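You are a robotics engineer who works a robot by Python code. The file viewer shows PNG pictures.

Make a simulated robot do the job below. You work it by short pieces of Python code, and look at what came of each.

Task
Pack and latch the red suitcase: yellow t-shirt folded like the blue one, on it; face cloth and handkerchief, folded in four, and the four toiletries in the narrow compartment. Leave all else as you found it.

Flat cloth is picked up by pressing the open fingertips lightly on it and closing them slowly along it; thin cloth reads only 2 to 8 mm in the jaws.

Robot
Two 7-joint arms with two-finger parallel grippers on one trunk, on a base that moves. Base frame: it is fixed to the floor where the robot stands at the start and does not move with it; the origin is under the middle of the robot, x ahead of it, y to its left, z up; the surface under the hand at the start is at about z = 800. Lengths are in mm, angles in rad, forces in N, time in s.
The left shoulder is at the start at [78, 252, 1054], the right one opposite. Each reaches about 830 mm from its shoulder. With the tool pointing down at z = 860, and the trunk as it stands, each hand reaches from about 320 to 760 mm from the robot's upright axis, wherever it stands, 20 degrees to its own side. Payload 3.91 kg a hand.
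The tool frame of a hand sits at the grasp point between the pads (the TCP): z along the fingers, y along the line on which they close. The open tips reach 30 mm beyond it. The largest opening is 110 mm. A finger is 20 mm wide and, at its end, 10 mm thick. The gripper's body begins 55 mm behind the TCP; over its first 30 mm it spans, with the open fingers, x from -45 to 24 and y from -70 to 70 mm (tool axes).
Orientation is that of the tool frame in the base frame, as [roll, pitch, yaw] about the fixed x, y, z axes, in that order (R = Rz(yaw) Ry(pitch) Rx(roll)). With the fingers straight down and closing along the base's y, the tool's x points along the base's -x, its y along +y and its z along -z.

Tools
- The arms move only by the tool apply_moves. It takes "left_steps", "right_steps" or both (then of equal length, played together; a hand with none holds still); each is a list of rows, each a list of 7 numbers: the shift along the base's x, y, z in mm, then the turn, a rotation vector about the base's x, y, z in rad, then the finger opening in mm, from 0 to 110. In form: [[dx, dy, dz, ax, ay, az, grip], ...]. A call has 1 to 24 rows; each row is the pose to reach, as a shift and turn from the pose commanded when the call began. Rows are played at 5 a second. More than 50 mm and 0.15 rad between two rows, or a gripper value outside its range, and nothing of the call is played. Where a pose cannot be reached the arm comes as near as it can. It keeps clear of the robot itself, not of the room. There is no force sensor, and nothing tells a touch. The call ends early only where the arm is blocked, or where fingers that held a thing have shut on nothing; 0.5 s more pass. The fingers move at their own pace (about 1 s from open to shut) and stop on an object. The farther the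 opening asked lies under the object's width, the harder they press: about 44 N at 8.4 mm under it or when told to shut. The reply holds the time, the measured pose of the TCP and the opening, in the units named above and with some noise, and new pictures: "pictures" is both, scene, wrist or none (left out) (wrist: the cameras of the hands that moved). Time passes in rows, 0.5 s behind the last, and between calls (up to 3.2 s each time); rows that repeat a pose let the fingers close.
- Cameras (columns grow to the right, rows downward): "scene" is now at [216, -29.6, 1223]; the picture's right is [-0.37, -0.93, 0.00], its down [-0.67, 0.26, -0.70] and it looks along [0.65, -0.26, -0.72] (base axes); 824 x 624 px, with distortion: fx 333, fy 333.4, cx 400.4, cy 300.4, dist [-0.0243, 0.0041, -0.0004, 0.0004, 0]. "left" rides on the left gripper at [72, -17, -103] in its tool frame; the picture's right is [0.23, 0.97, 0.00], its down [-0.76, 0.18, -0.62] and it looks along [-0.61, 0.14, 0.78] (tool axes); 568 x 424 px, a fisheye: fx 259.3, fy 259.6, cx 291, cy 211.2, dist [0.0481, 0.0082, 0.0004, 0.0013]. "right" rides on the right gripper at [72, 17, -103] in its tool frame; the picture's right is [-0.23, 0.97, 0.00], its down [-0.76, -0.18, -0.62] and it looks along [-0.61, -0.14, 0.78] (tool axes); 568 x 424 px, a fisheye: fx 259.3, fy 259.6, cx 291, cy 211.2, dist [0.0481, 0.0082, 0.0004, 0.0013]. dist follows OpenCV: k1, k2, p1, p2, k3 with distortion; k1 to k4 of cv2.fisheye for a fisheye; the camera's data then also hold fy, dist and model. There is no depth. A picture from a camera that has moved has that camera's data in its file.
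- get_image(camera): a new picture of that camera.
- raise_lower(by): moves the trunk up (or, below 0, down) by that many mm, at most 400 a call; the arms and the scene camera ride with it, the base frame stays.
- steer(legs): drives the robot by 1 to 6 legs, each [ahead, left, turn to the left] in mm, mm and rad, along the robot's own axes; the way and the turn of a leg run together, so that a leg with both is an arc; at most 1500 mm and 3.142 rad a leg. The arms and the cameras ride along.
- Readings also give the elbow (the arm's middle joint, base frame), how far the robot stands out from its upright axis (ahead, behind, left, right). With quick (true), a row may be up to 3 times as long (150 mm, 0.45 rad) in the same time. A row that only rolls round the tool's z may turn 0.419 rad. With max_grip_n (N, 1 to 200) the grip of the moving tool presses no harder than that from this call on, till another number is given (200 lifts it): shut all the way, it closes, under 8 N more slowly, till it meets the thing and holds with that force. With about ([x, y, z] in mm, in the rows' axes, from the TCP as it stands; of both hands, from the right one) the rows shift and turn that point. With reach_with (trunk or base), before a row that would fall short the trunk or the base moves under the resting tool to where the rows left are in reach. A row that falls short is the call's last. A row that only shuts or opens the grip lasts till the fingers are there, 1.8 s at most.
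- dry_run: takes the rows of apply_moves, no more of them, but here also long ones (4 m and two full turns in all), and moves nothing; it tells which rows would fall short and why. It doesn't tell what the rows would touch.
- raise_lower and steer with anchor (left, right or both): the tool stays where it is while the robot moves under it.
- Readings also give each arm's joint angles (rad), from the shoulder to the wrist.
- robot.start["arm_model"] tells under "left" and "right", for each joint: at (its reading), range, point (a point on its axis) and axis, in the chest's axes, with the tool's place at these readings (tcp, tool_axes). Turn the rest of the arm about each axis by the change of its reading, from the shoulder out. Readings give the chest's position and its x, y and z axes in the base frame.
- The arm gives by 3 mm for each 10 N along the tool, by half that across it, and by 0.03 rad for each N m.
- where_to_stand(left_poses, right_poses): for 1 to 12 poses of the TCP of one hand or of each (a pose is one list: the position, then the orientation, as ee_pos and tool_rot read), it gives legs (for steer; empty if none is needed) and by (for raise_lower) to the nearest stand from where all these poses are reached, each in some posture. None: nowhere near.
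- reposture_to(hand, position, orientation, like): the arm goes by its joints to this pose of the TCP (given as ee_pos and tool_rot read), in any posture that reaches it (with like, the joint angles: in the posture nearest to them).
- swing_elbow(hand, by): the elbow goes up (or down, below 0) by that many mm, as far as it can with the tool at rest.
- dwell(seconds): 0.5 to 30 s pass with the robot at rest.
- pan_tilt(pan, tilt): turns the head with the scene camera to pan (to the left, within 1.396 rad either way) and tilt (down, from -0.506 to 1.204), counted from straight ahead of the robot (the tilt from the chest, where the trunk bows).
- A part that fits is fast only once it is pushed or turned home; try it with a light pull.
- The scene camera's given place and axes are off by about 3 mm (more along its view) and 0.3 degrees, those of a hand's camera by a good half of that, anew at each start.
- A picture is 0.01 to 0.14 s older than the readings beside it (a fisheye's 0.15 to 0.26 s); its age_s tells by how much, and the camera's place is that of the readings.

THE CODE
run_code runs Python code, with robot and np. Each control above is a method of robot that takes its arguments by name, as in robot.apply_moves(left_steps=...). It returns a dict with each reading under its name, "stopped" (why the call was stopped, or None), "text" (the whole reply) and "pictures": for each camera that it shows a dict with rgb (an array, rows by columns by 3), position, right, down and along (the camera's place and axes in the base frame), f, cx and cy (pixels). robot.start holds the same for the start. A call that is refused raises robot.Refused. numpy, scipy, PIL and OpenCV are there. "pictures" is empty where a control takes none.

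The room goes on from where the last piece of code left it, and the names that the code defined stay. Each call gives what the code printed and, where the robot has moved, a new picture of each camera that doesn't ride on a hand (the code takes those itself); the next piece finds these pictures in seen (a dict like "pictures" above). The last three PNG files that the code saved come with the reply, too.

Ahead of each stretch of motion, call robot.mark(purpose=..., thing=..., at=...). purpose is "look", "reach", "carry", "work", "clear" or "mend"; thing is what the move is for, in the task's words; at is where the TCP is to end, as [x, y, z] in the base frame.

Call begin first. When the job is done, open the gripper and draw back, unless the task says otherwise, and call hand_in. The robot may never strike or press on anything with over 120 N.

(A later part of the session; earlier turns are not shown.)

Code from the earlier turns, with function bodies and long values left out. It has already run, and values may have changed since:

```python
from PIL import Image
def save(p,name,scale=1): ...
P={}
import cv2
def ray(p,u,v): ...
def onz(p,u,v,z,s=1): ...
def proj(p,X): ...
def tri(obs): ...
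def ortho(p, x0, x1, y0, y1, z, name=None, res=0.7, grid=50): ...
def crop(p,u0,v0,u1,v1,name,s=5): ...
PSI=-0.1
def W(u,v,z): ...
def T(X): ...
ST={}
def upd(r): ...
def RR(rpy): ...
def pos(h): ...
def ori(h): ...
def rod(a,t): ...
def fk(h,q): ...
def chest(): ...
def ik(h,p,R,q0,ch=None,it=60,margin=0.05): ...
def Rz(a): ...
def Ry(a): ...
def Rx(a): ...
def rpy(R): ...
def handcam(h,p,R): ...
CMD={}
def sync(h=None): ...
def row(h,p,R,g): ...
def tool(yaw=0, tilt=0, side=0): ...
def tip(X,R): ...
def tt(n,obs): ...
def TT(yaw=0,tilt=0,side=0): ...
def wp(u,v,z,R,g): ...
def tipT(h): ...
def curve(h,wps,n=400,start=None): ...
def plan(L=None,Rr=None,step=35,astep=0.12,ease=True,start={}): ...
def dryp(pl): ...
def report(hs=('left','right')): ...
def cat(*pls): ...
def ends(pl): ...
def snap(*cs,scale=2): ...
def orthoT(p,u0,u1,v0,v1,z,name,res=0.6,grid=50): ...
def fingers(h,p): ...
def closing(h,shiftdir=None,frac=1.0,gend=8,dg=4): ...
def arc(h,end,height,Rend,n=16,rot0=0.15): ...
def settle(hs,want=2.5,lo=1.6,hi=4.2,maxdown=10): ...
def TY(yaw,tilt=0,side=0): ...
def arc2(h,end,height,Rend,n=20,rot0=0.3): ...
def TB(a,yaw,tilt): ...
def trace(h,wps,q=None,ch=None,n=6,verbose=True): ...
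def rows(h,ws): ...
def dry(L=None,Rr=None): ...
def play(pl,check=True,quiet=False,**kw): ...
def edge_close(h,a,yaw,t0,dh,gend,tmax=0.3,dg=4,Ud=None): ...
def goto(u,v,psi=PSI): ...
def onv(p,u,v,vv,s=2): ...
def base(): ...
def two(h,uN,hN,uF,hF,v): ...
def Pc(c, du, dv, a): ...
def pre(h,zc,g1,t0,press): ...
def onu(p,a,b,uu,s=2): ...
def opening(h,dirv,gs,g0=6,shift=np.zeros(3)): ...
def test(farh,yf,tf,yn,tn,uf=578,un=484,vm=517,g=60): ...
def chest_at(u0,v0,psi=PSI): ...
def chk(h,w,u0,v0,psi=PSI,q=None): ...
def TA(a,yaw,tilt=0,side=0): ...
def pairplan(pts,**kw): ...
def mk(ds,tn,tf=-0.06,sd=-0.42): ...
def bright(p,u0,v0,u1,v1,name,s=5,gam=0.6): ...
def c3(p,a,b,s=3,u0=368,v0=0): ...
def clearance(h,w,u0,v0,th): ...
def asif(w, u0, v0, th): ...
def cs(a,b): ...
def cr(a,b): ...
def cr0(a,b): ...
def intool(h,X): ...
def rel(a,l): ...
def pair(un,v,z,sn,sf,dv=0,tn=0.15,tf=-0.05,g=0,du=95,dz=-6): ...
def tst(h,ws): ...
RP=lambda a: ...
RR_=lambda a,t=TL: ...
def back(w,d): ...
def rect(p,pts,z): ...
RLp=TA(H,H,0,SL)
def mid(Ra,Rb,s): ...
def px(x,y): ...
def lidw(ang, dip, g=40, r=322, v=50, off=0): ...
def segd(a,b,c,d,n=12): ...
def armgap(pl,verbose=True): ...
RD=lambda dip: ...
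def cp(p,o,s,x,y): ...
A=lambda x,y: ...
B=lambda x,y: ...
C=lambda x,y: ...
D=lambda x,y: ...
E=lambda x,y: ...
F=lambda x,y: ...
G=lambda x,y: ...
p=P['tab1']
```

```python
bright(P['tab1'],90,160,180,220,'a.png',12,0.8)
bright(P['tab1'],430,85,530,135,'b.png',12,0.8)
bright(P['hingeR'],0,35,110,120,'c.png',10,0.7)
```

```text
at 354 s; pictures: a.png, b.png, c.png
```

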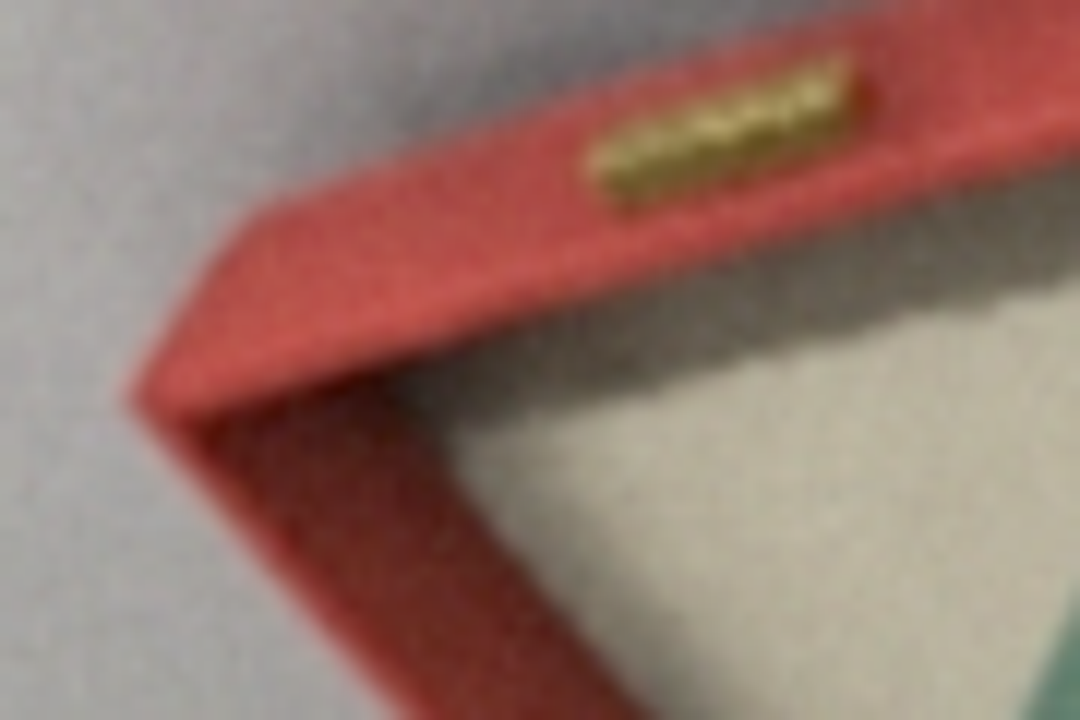

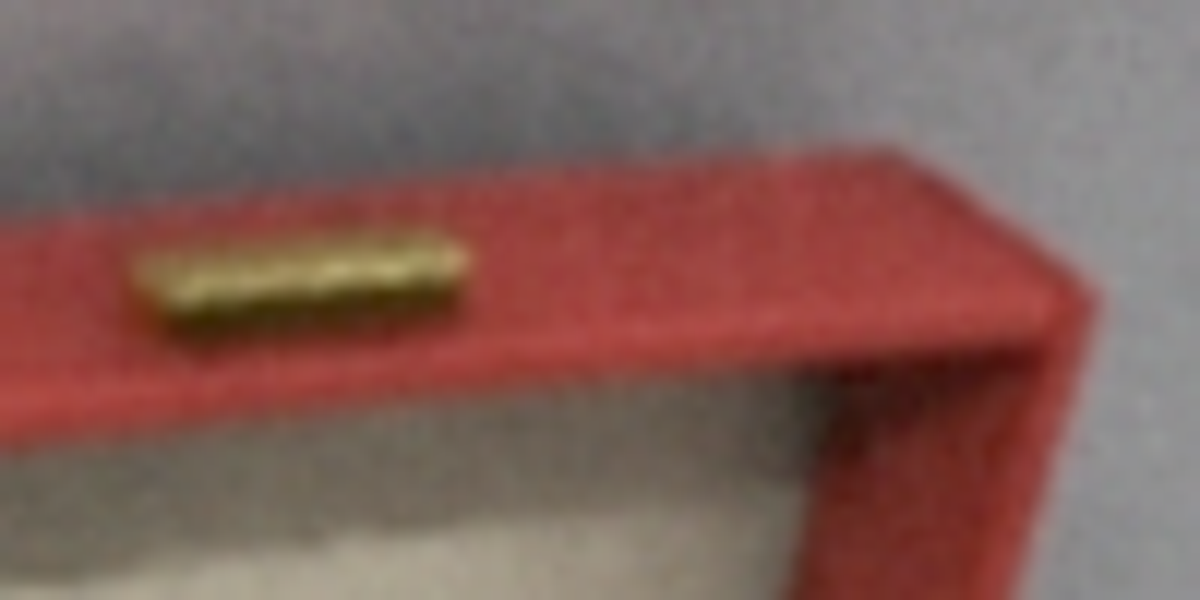

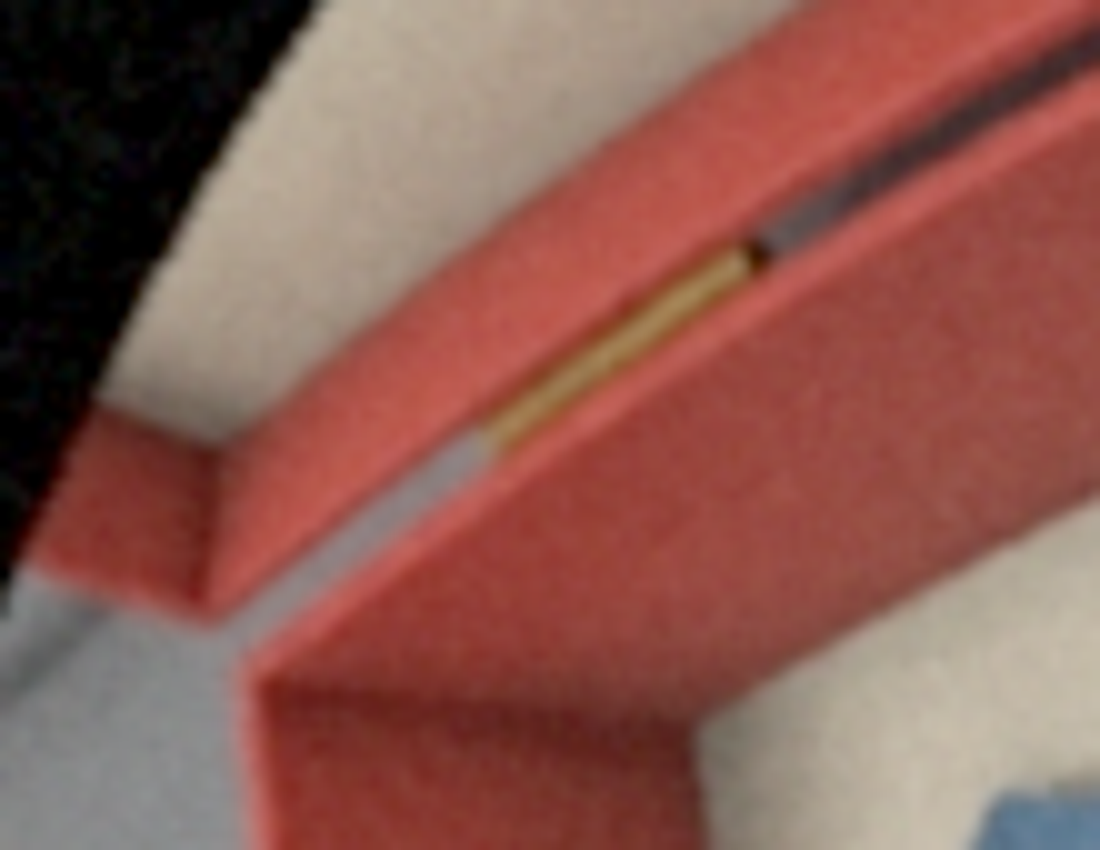

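```python
def sheet(items,name,half=12,s=12,gam=0.7):
    ims=[];org=[]
    for p,X in items:
        uv=proj(p,X)[0];x0=int(round(uv[0]))-half;y0=int(round(uv[1]))-half;org.append((x0,y0))
        pad=np.pad(p['rgb'],((60,60),(60,60),(0,0)));a=pad[y0+60:y0+60+2*half,x0+60:x0+60+2*half]
        im=np.array(Image.fromarray((255*(a/255.)**gam).astype(np.uint8)).resize((2*half*s,2*half*s),Image.BICUBIC))
        cx,cy=((uv-[x0,y0]+.5)*s).round().astype(int);im[max(cy-1,0):cy+2,max(cx-1,0):cx+2]=[0,255,0];im[:,:2]=255;im[:2]=255;ims.append(im)
    n=4
    while len(ims)%n: ims.append(np.zeros_like(ims[0]))
    Image.fromarray(np.vstack([np.hstack(ims[i:i+n]) for i in range(0,len(ims),n)])).save(name);return org
pts=[W(589,276,885),W(589,-179,885),W(908,276,885),W(908,-179,885)]
items=[(P[k],X) for k in('sc_top','s_179','s3','sc_near') for X in pts]
items[4:8]=[(seen['scene'],X) for X in pts];P['sc_tis']=seen['scene']
org=sheet(items,'a.png');print(org)
```

```text
[(204, 283), (517, 283), (262, 177), (476, 177), (249, 360), (634, 359), (299, 210), (546, 210), (464, 307), (793, 308), (440, 188), (662, 190), (249, 360), (633, 359), (299, 210), (545, 210)]
at 354 s; pictures: a.png
```

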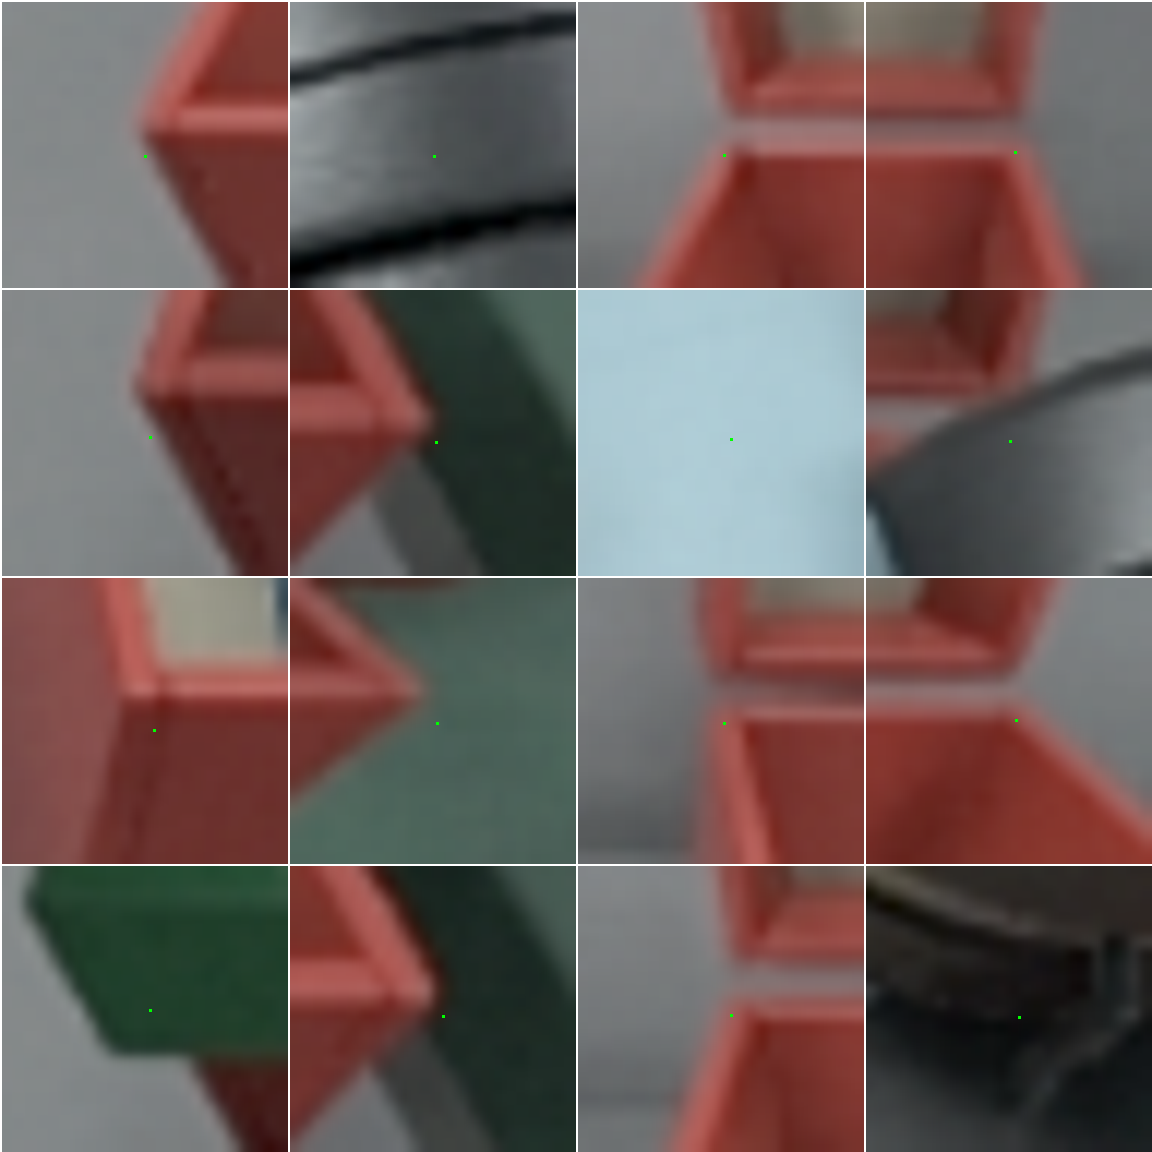

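```python
def sh(items,org,i,x,y,half=12,s=12): return cp(items[i][0],org[i],s,x-(i%4)*2*half*s,y-(i//4)*2*half*s)
S=lambda i,x,y: sh(items,org,i,x,y)
tt('FL',[S(0,140,135),S(4,133,394),S(8,122,699)])
tt('FR',[S(5,433,427),S(9,427,697),S(13,438,1003)])
tt('BL',[S(2,724,143),S(10,712,706),S(14,728,998)])
tt('BR',[S(3,1022,143),S(11,1020,706)])
tt('lidBL',[S(2,728,114),S(10,712,679),S(14,730,962)])
p=P['tab1']
a=lambda x,y: cp(p,(90,160),12,x,y); b=lambda x,y: cp(p,(430,85),12,x,y)
def rayT(o): 
    oo,d=ray(*o);return T(oo),Rz(-PSI)@d
def pair(l,r,w):
    o,d1=rayT(l);_,d2=rayT(r)
    from scipy.optimize import least_squares
    f=lambda t: [(t[0]*d1-t[1]*d2)[0],(t[0]*d1-t[1]*d2)[2],np.linalg.norm(t[0]*d1-t[1]*d2)-w]
    t=least_squares(f,[300,300]).x;return (o+t[0]*d1).round(1),(o+t[1]*d2).round(1)
for w in (450,455,460):
    print(w,'rim',pair(a(125,398),b(1103,293),w),'top',pair(a(252,213),b(895,148),w))
```

```text
FL [593.9 279.  884.4] [0.5, 0.5, 0.2]
FR [ 589.9 -177.6  887.1] [0.5, 1.1, 0.7]
BL [913.2 277.5 884.9] [0.2, 0.3, 0.1]
BR [ 910.6 -180.7  885.8] [0.3, 0.3]
lidBL [918.  277.3 887.8] [0.1, 0.2, 0.3]
450 rim (array([ 978.4,  274.6, 1195.6]), array([ 978.3, -175.4, 1195.4])) top (array([1005.7,  274.9, 1189.2]), array([1005.8, -175.1, 1189.3]))
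455 rim (array([ 980.2,  277.2, 1193.9]), array([ 980.1, -177.8, 1193.8])) top (array([1007.8,  277.6, 1187.4]), array([1008. , -177.4, 1187.6]))
460 rim (array([ 982.1,  279.9, 1192.2]), array([ 981.9, -180.1, 1192.1])) top (array([1010. ,  280.3, 1185.7]), array([1010.1, -179.7, 1185.8]))
at 354 s; pictures: none, as the robot has not moved
```

```python
for k,cols in (('sc_near',(255,280,700)),('sc_far',(10,225,640)),('s3',(250,330,420))):
    g=P[k]['rgb'].astype(float).mean(2)
    for c in cols:
        r0=int(proj(P[k],W(1015,100,801))[0][1]);pr=g[r0-12:r0+13,c-5:c+6].mean(1);print(k,c,r0-12+pr.argmin(),T(onz(P[k],c,r0-12+pr.argmin(),801,1)),pr.round().astype(int).tolist())
g=P['tab1']['rgb'].astype(float).mean(2)
for c in (60,80,100):
    pr=g[275:305,c-3:c+4].mean(1);print(c,275+pr.argmin(),T(onz(P['tab1'],c,275+pr.argmin(),798,1)))
p=P['hingeR']
for nm,(x,y) in dict(BL=(240,655),lidBL=(212,635)).items(): print(nm,[onv(p,(x/10)*2-.5,(35+y/10)*2-.5,vv) for vv in (277,280)])
print('FL',[onv(P['r_186'],42,499,vv) for vv in (277,280)])
bright(P['sc_near'],240,190,340,260,'a.png',10,0.7)
```

```text
sc_near 255 240 [970.5 426.4 801. ] [106, 102, 95, 88, 79, 71, 62, 56, 52, 47, 44, 41, 39, 37, 37, 36, 35, 35, 35, 35, 36, 36, 34, 33, 32]
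sc_near 280 229 [1012.3  382.6  801. ] [101, 101, 99, 98, 95, 93, 92, 90, 86, 82, 77, 74, 72, 69, 73, 81, 81, 83, 84, 87, 88, 90, 92, 93, 93]
sc_near 700 226 [1027.9 -581.   801. ] [27, 23, 21, 21, 21, 19, 19, 18, 18, 18, 17, 17, 18, 20, 22, 27, 37, 46, 51, 56, 59, 59, 60, 61, 61]
sc_far 10 187 [1095.8 1085.8  801. ] [106, 109, 112, 118, 121, 126, 131, 134, 135, 138, 139, 142, 145, 149, 154, 159, 163, 167, 172, 175, 177, 178, 179, 179, 179]
sc_far 225 187 [1083.8  477.5  801. ] [15, 16, 17, 16, 17, 17, 18, 19, 22, 23, 24, 25, 26, 26, 26, 26, 25, 24, 22, 21, 20, 20, 21, 22, 22]
sc_far 640 203 [1001.5 -596.   801. ] [87, 85, 84, 83, 82, 79, 78, 77, 75, 73, 69, 64, 63, 61, 60, 54, 53, 53, 55, 56, 58, 59, 61, 62, 62]
s3 250 210 [1010.6  746.   801. ] [110, 108, 106, 104, 101, 99, 99, 95, 92, 86, 81, 76, 75, 69, 80, 83, 85, 87, 90, 91, 94, 97, 98, 98, 98]
s3 330 210 [1010.   550.6  801. ] [104, 103, 101, 99, 97, 96, 95, 93, 89, 85, 79, 75, 74, 72, 78, 82, 85, 87, 92, 93, 96, 97, 97, 98, 98]
s3 420 209 [1015.1  332.8  801. ] [93, 91, 90, 88, 86, 85, 83, 82, 78, 74, 68, 64, 63, 63, 74, 79, 81, 83, 84, 86, 88, 90, 91, 90, 90]
60 291 [1001.   983.7  798. ]
80 290 [1002.7  854.1  798. ]
100 288 [1006.8  745.7  798. ]
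BL [array([906.7, 277. , 880.3]), array([908.2, 280. , 878.5])]
lidBL [array([909.2, 277. , 884.3]), array([910.6, 280. , 882.5])]
FL [array([590.3, 277. , 880.6]), array([590.1, 280. , 879.2])]
at 354 s; pictures: a.png
```

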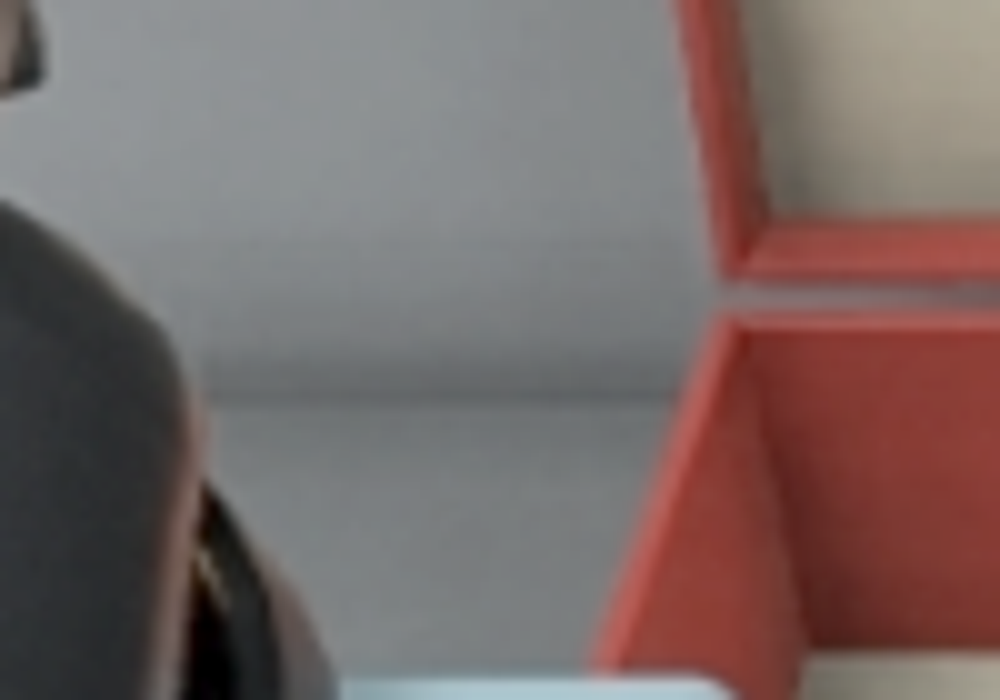

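```python
ks=[(k,T(p['position']).round().tolist()) for k,p in P.items() if p['rgb'].shape[0]==624]
print(ks)
bright(P['tab1'],0,200,120,360,'b.png',6,1.0)
```

```text
[('scene0', [218.0, -8.0, 1223.0]), ('s1', [182.0, 86.0, 1227.0]), ('s2', [269.0, 584.0, 1224.0]), ('s', [249.0, 7.0, 1224.0]), ('s_1', [270.0, 585.0, 1224.0]), ('s_8', [269.0, 584.0, 1225.0]), ('s_11', [270.0, 585.0, 1223.0]), ('s_14', [270.0, 584.0, 1223.0]), ('s_21', [269.0, 585.0, 1224.0]), ('s_22', [269.0, 585.0, 1224.0]), ('s_25', [269.0, 584.0, 1224.0]), ('s_28', [269.0, 584.0, 1224.0]), ('s_30', [269.0, 584.0, 1224.0]), ('s_35', [269.0, 584.0, 1223.0]), ('s_38', [269.0, 584.0, 1224.0]), ('s_41', [270.0, 584.0, 1224.0]), ('s_45', [269.0, 584.0, 1224.0]), ('s_46', [270.0, 584.0, 1223.0]), ('s_49', [270.0, 584.0, 1224.0]), ('s_51', [294.0, 377.0, 1224.0]), ('s3', [294.0, 377.0, 1224.0]), ('s_53', [294.0, 377.0, 1224.0]), ('s_55', [294.0, 377.0, 1223.0]), ('s_57', [294.0, 377.0, 1223.0]), ('s_59', [273.0, 506.0, 1223.0]), ('s_61', [272.0, 506.0, 1223.0]), ('s_63', [273.0, 506.0, 1223.0]), ('s_70', [273.0, 506.0, 1224.0]), ('s_72', [272.0, 506.0, 1226.0]), ('s_75', [273.0, 506.0, 1224.0]), ('s_82', [272.0, 506.0, 1226.0]), ('s_83', [274.0, 506.0, 1221.0]), ('s_88', [274.0, 506.0, 1221.0]), ('s_95', [273.0, 506.0, 1223.0]), ('s_96', [273.0, 506.0, 1223.0]), ('s_100', [273.0, 506.0, 1224.0]), ('s_103', [273.0, 506.0, 1224.0]), ('s_106', [273.0, 506.0, 1223.0]), ('s_115', [273.0, 506.0, 1224.0]), ('sc1', [329.0, 26.0, 1224.0]), ('s_130', [329.0, 27.0, 1224.0]), ('s_133', [273.0, 750.0, 1224.0]), ('s_144', [273.0, 751.0, 1223.0]), ('s_147', [256.0, 509.0, 1223.0]), ('s_150', [256.0, 509.0, 1223.0]), ('s_153', [256.0, 509.0, 1225.0]), ('s_156', [256.0, 509.0, 1222.0]), ('s_163', [256.0, 509.0, 1224.0]), ('s_169',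 [333.0, 36.0, 1223.0]), ('sc2', [333.0, 36.0, 1223.0]), ('s_179', [249.0, 7.0, 1224.0]), ('sc_top', [248.0, 7.0, 1224.0]), ('sc_far', [249.0, 7.0, 1223.0]), ('sc_near', [377.0, 112.0, 1223.0]), ('sc_tis', [377.0, 112.0, 1223.0])]
at 354 s; pictures: b.png
```

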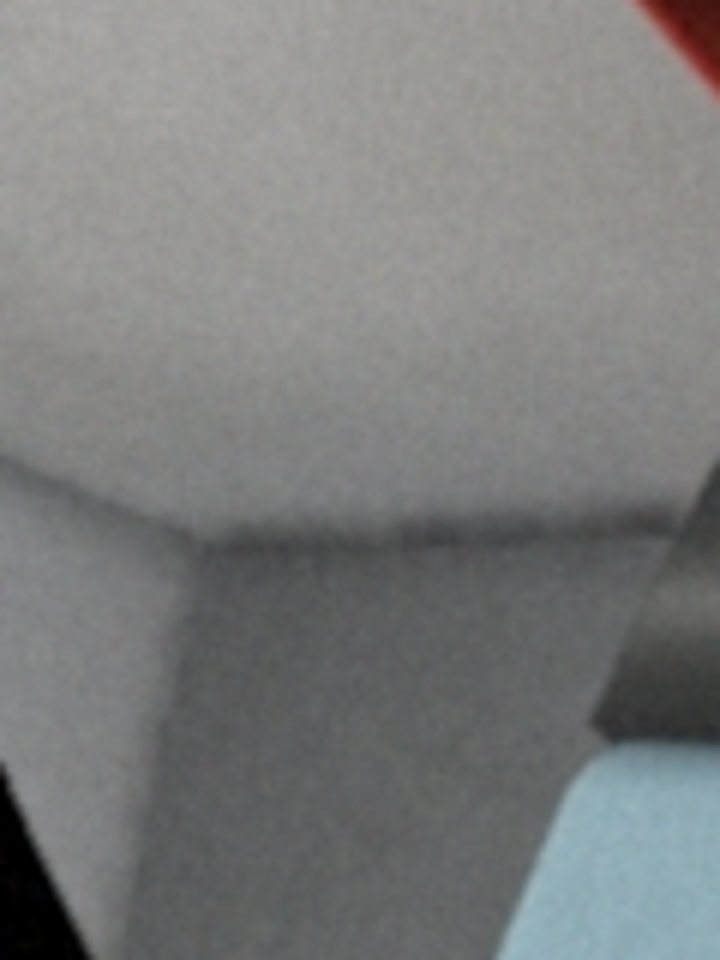

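```python
def cornerbearing(p,zs=(850,900,950,1000,1050)):
    # darkest line near the predicted corner, searched across the line of sight
    o=T(p['position']);c0=np.array([1020,1220.]);d=c0-o[:2];d/=np.linalg.norm(d);n=np.array([d[1],-d[0]]);g=p['rgb'].astype(np.float32).mean(2)
    ts=np.arange(-70,71,2.);prof=[]
    for t in ts:
        X=np.array([W(*(c0+t*n),z) for z in np.linspace(zs[0],zs[-1],60)]);uv=proj(p,X)
        okk=(uv[:,0]>1)&(uv[:,0]<g.shape[1]-2)&(uv[:,1]>1)&(uv[:,1]<g.shape[0]-2)
        prof.append(cv2.remap(g,uv[:,0].astype(np.float32)[None],uv[:,1].astype(np.float32)[None],cv2.INTER_LINEAR)[0][okk].mean() if okk.any() else np.nan)
    prof=np.array(prof);return o[:2].round(),n.round(2),ts[np.nanargmin(prof)],prof[::3].round().tolist()
import cv2
for k in ['s_133','s_144','s2','s3','tab1','s_147']:
    print(k,cornerbearing(P[k],(830,950)))
save(P['s_133'],'a.png',1)
```

```text
s_133 (array([273., 750.]), array([ 0.53, -0.85]), np.float64(-48.0), [45.0, 46.0, 42.0, 41.0, 39.0, 46.0, 78.0, 80.0, 74.0, 69.0, 67.0, 73.0, 85.0, 93.0, 97.0, 101.0, 102.0, 102.0, 102.0, 102.0, 102.0, 102.0, 102.0, 103.0])
s_144 (array([273., 751.]), array([ 0.53, -0.85]), np.float64(-12.0), [110.0, 115.0, 113.0, 111.0, 111.0, 110.0, 107.0, 101.0, 91.0, 81.0, 74.0, 82.0, 90.0, 95.0, 99.0, 102.0, 103.0, 104.0, 104.0, 104.0, 104.0, 104.0, 104.0, 104.0])
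s2 (array([269., 584.]), array([ 0.65, -0.76]), np.float64(66.0), [122.0, 121.0, 120.0, 119.0, 119.0, 118.0, 113.0, 107.0, 99.0, 87.0, 74.0, 84.0, 94.0, 99.0, 103.0, 107.0, 108.0, 75.0, 33.0, 19.0, 20.0, 18.0, 15.0, 14.0])
s3 (array([294., 377.]), array([ 0.76, -0.65]), np.float64(52.0), [118.0, 118.0, 118.0, 118.0, 117.0, 117.0, 111.0, 102.0, 98.0, 89.0, 76.0, 58.0, 52.0, 46.0, 43.0, 33.0, 20.0, 14.0, 14.0, 14.0, 12.0, 13.0, 17.0, 21.0])
tab1 (array([814.,  34.]), array([ 0.99, -0.17]), np.float64(-14.0), [128.0, 129.0, 127.0, 126.0, 123.0, 120.0, 116.0, 111.0, 106.0, 100.0, 101.0, 117.0, 124.0, 128.0, 129.0, 129.0, 130.0, 130.0, 131.0, 133.0, 133.0, 132.0, 132.0, 134.0])
s_147 (array([256., 509.]), array([ 0.68, -0.73]), np.float64(52.0), [121.0, 120.0, 119.0, 119.0, 118.0, 117.0, 113.0, 106.0, 99.0, 89.0, 75.0, 84.0, 95.0, 100.0, 104.0, 107.0, 107.0, 108.0, 70.0, 35.0, 31.0, 32.0, 32.0, 32.0])
at 354 s; pictures: a.png
```

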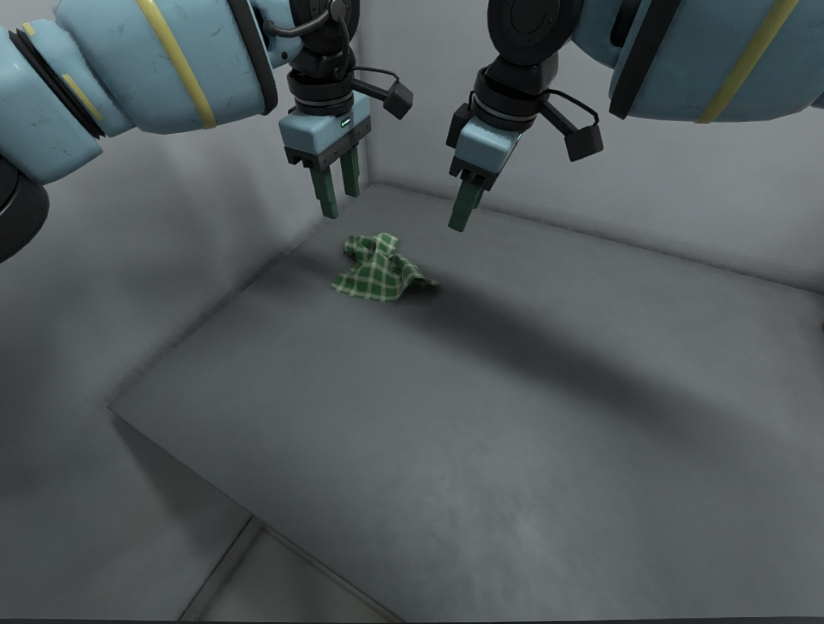

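```python
HU,HZ,R0L=910.,880.5,320.5
def lidpose(ang,dip,px,py,g,v=50.6,H=None):
    hu,hz=H or (HU,HZ);a=np.radians(ang);rad=np.array([-np.cos(a),np.sin(a)]);tan=np.array([np.sin(a),np.cos(a)])
    X=np.array([hu,hz])+rad*(R0L+py)+tan*(25.4+px);return wp(X[0],v,X[1],RD(dip),g)
w=lidpose(102.8,13,1.5,11.5,76);print(T(w[0]+30*w[1][:,2]))
pre=lidpose(102.8,13,-8,15,76);print(T(pre[0]+30*pre[1][:,2]))
L=[wp(668,-43,885,RLp,62),wp(660,60,925,RLp,50),wp(672,260,948,RD(55),25),wp(680,390,950,RD(45),0)]
Rr=[CMD['right'],CMD['right'],wp(950,50.6,1216,RD(16),77),pre]
pl=plan(L,Rr,step=45,astep=0.13);print(dryp(pl));armgap(pl)
```

```text
[1009.8   50.6 1198.3]
[1001.3   50.6 1203.8]
every row is in reach
0 [[674.0, -45.0, 861.0], [915.0, 50.0, 1232.0]] 198 [ 551.  262. 1076.] [ 520. -179. 1222.]
1 [[667.0, -28.0, 898.0], [915.0, 50.0, 1232.0]] 169 [ 554.  280. 1097.] [ 520. -179. 1222.]
2 [[663.0, 13.0, 914.0], [915.0, 50.0, 1232.0]] 174 [ 561.  322. 1106.] [ 520. -179. 1222.]
3 [[660.0, 57.0, 924.0], [915.0, 50.0, 1232.0]] 189 [ 562.  365. 1112.] [ 520. -179. 1222.]
4 [[661.0, 102.0, 932.0], [918.0, 50.0, 1230.0]] 207 [ 558.  410. 1116.] [ 521. -179. 1220.]
5 [[664.0, 147.0, 939.0], [926.0, 50.0, 1227.0]] 214 [ 548.  456. 1118.] [ 523. -177. 1217.]
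6 [[667.0, 190.0, 943.0], [934.0, 50.0, 1223.0]] 230 [ 533.  498. 1117.] [ 526. -174. 1212.]
7 [[670.0, 237.0, 947.0], [944.0, 50.0, 1218.0]] 256 [ 510.  542. 1113.] [ 530. -169. 1207.]
8 [[673.0, 281.0, 948.0], [956.0, 51.0, 1214.0]] 289 [ 480.  583. 1106.] [ 533. -163. 1201.]
9 [[676.0, 326.0, 949.0], [971.0, 51.0, 1210.0]] 327 [ 444.  620. 1096.] [ 537. -153. 1194.]
10 [[679.0, 370.0, 950.0], [990.0, 51.0, 1206.0]] 371 [ 402.  651. 1085.] [ 541. -136. 1185.]
11 [[680.0, 390.0, 950.0], [1001.0, 51.0, 1204.0]] 391 [ 381.  662. 1080.] [ 543. -124. 1179.]
at 354 s; pictures: scene
```

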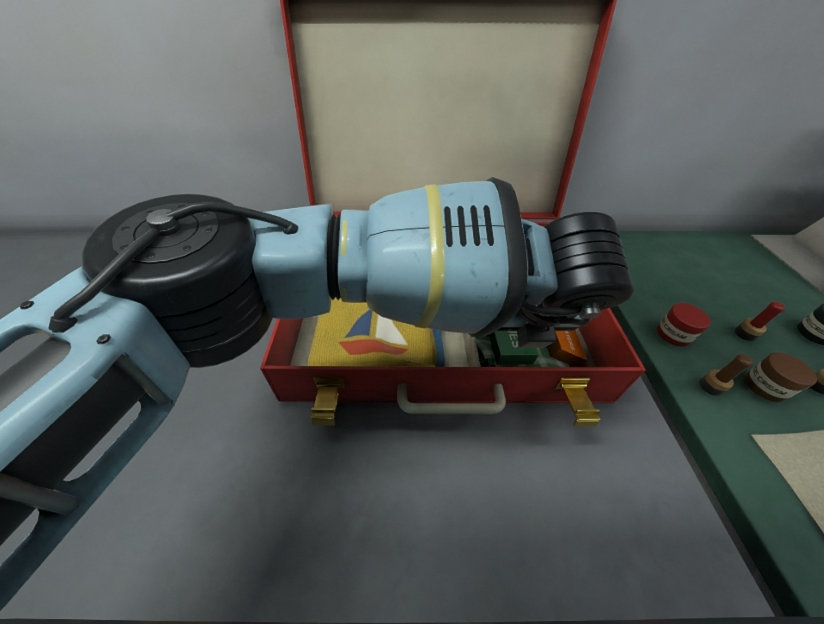

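```python
play({'left':pl['left'][:2]});snap('left')
```

```text
left tip [667.  -28.2 898.2] err [ 0.2 -0.1 -0.2] [ 0.001 -0.002 -0.   ] gap 58.4 q [2.29, -0.17, -1.58, 1.43, -1.85, 1.56, 1.6]
pic l_194
at 355 s; pictures: scene, left.png
```

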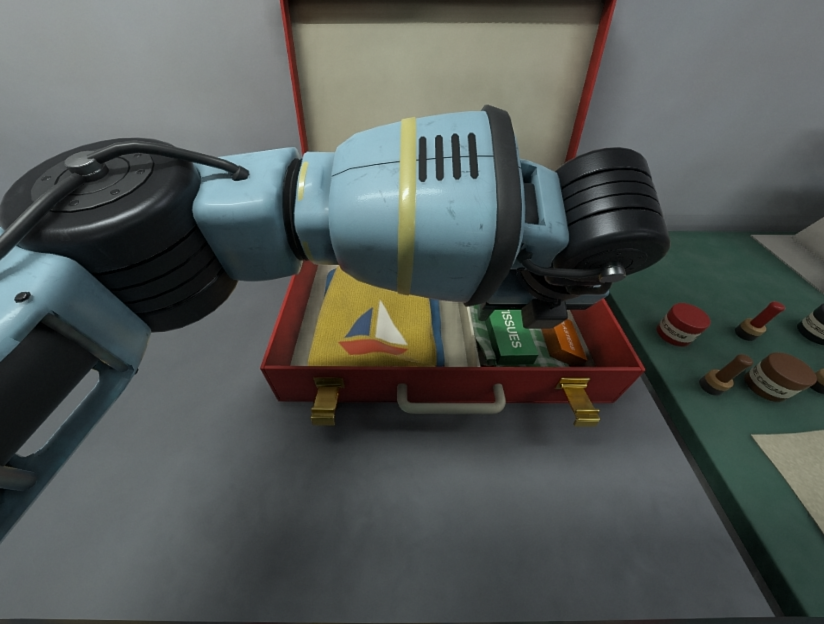

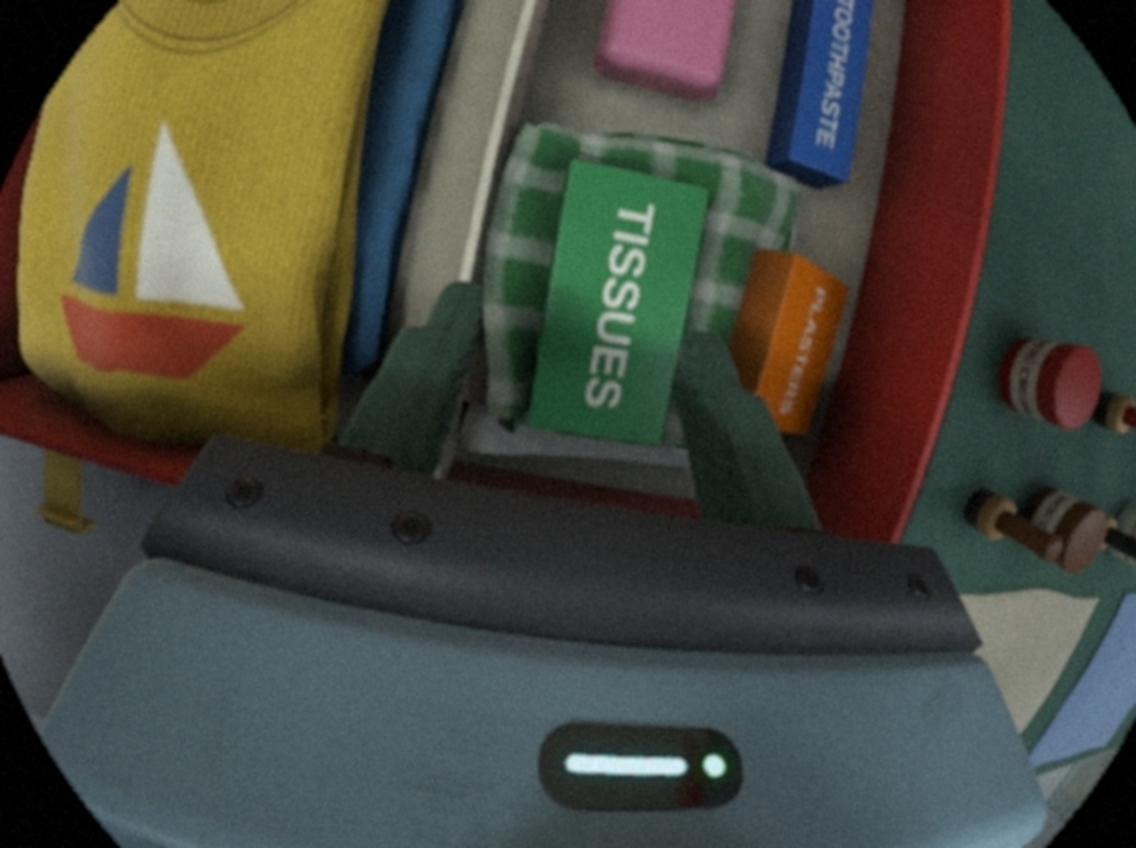

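```python
P['comp1']=P['l']
robot.mark(purpose='reach',thing='suitcase lid (pull tab)',at=lidpose(102.8,13,1.5,11.5,76)[0].round().tolist())
pl=plan(L[1:],[CMD['right'],wp(950,50.6,1216,RD(16),77),pre],step=45,astep=0.13);print(armgap(pl,False))
play(pl);snap('right','scene')
bright(P['s'],290,215,640,400,'a.png',4,0.8)
```

```text
168.6376792367726
left tip [680.3 389.7 949.6] err [ 0.2 -0.5 -0.4] [ 0.004 -0.002  0.003] gap 8.4 q [2.32, 1.19, -1.56, 2.37, -2.14, 1.36, 1.24]
right tip [1001.    50.3 1204.1] err [-0.3 -0.4  0.2] [-0.002 -0.003  0.005] gap 77.5 q [2.54, 0.04, -1.69, 0.75, 0.88, -0.84, -2.1]
pic r_195
pic s_196
at 357 s; pictures: scene, right.png, scene.png, a.png
```

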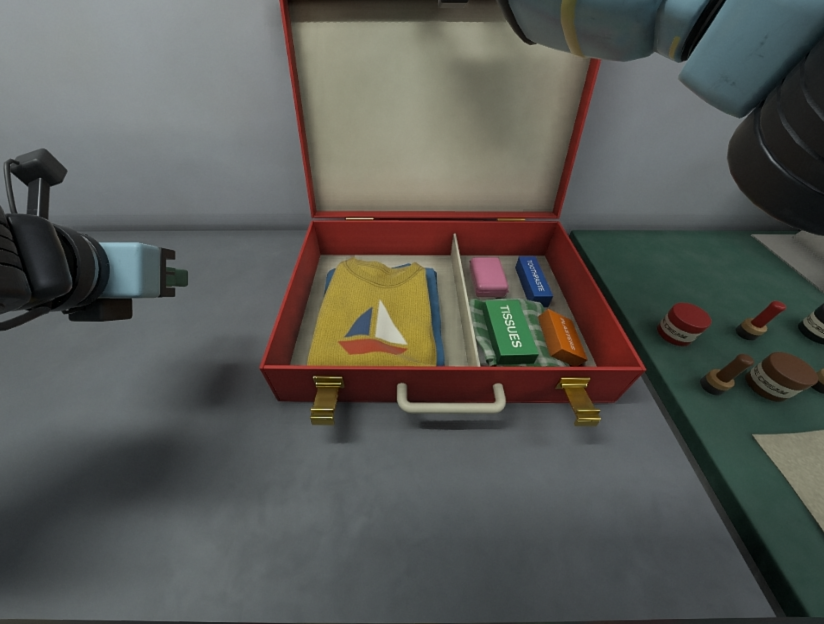

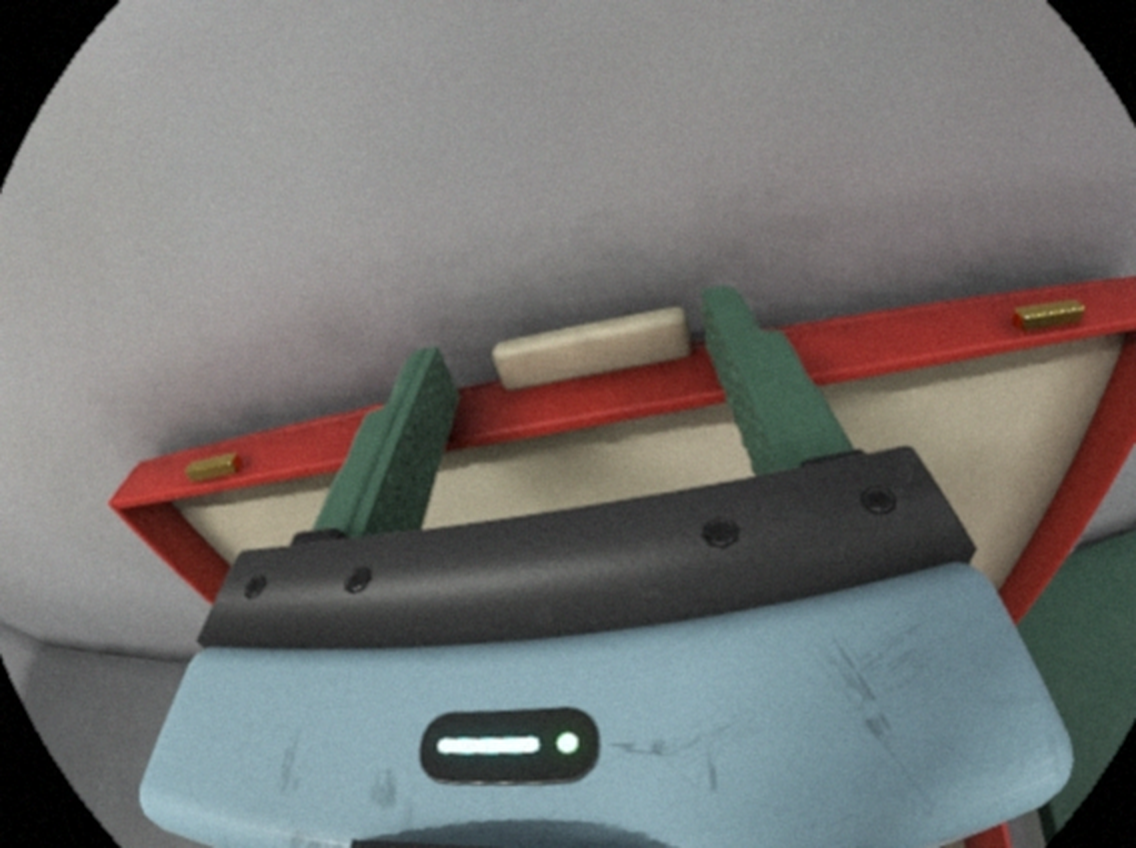

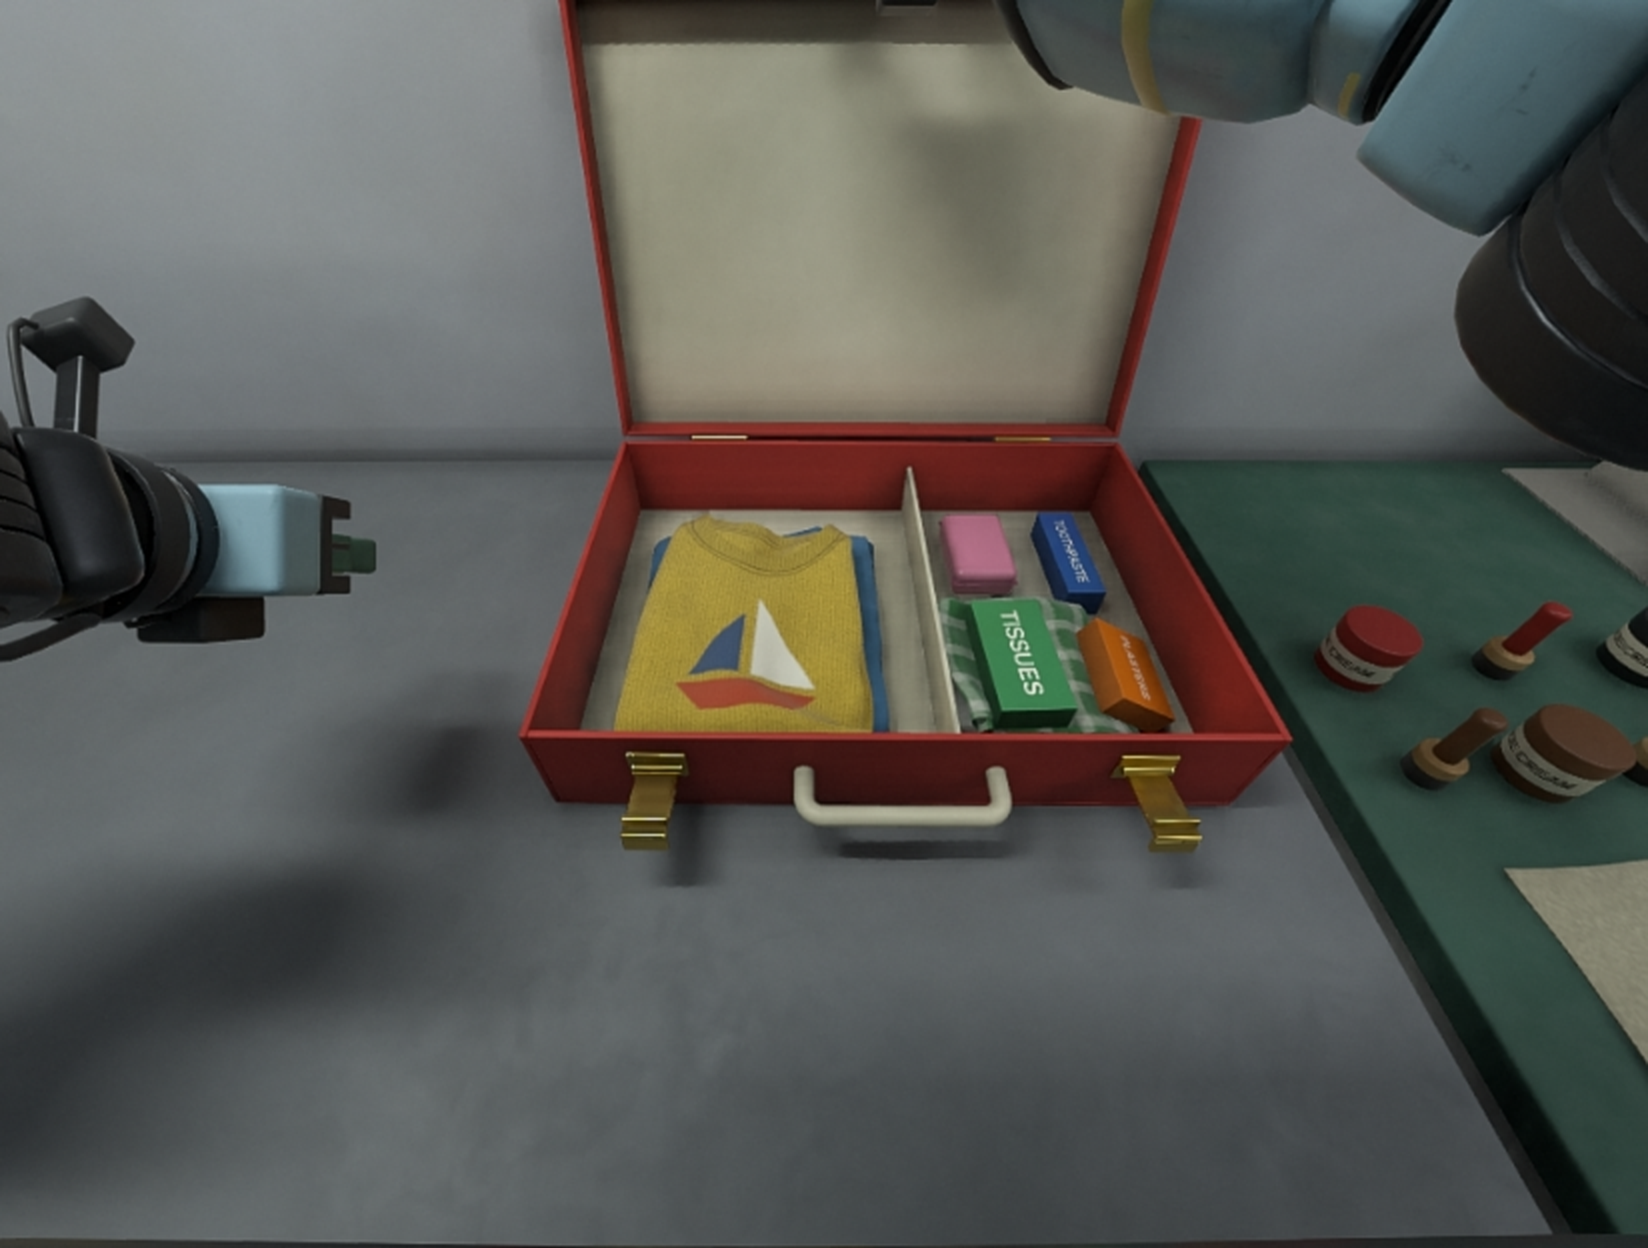

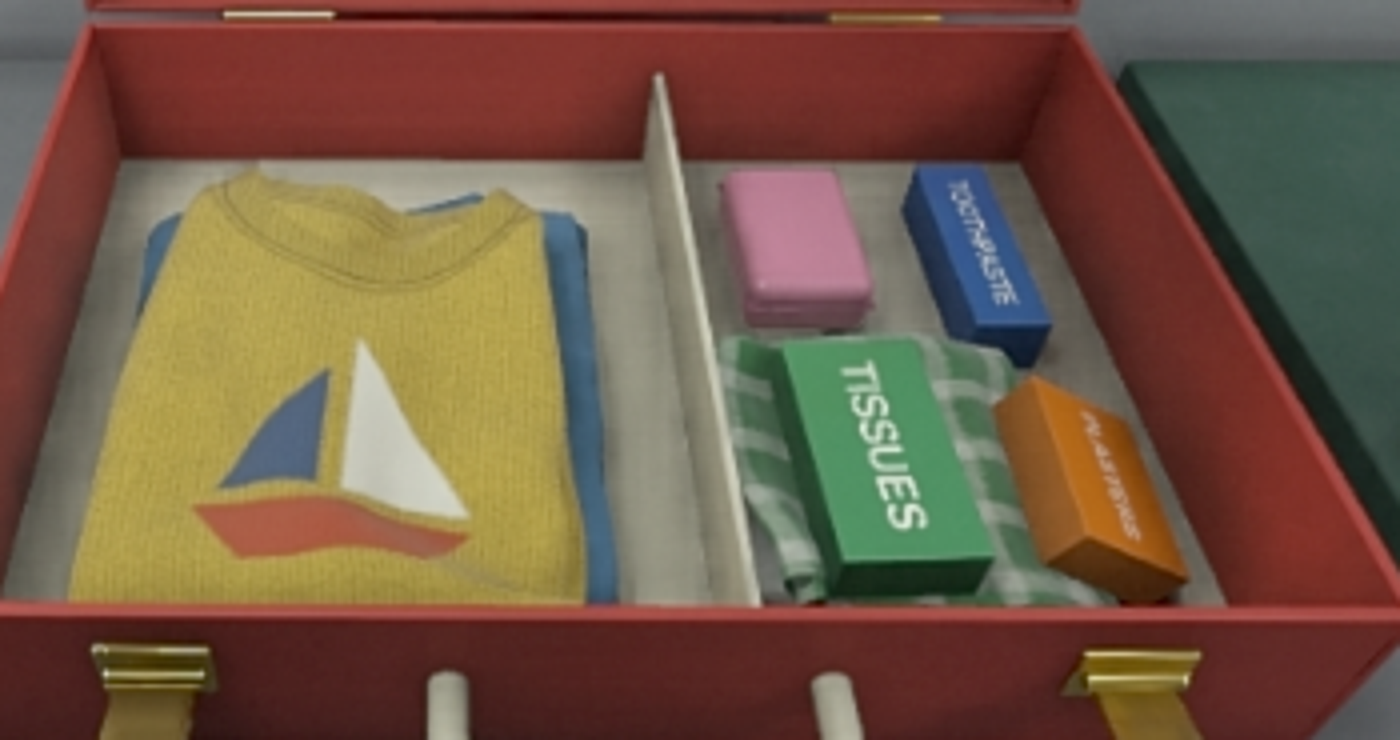

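```python
P['tab2']=P['r'];P['packed']=P['s']
def overlay(p,ang,name,box,s=8,H=None,h='right',dv=0):
    hu,hz=H or (HU,HZ);a=np.radians(ang);rad=np.array([-np.cos(a),np.sin(a)]);tan=np.array([np.sin(a),np.cos(a)])
    def Q(x,y,v): X=np.array([hu,hz])+rad*(R0L+y)+tan*x;return W(X[0],v+dv,X[1])
    x0,y0,x1,y1=box;im=np.array(Image.fromarray((255*(p['rgb'][y0:y1,x0:x1]/255.)**0.75).astype(np.uint8)).resize(((x1-x0)*s,(y1-y0)*s),Image.BICUBIC))
    def line(A,B,c):
        uv=(proj(p,np.linspace(A,B,30))-[x0,y0]+.5)*s;cv2.polylines(im,[uv.round().astype(np.int32)],False,c,1)
    for x in (0,28.4): line(Q(x,0,-179),Q(x,0,278),(0,255,255))
    for x in (22.4,28.4):
        c=[Q(x,0,20.6),Q(x,14,20.6),Q(x,14,80.6),Q(x,0,80.6)]
        for i in range(4): line(c[i],c[(i+1)%4],(0,0,255))
    R=ori(h);t=pos(h)+30*R[:,2];g=ST[h+'_finger_gap']
    for sg in(1,-1):
        c=[t+sg*g/2*R[:,1]+xx*R[:,0]+zz*R[:,2] for xx,zz in((10,-40),(10,0),(-10,0),(-10,-40))]
        for i in range(3): line(c[i],c[i+1],(255,255,0))
    Image.fromarray(im).save(name)
overlay(P['r'],102.8,'a.png',(185,125,400,235),6)
bright(P['r'],235,140,365,205,'b.png',10,0.8)
```

```text
at 357 s; pictures: a.png, b.png
```

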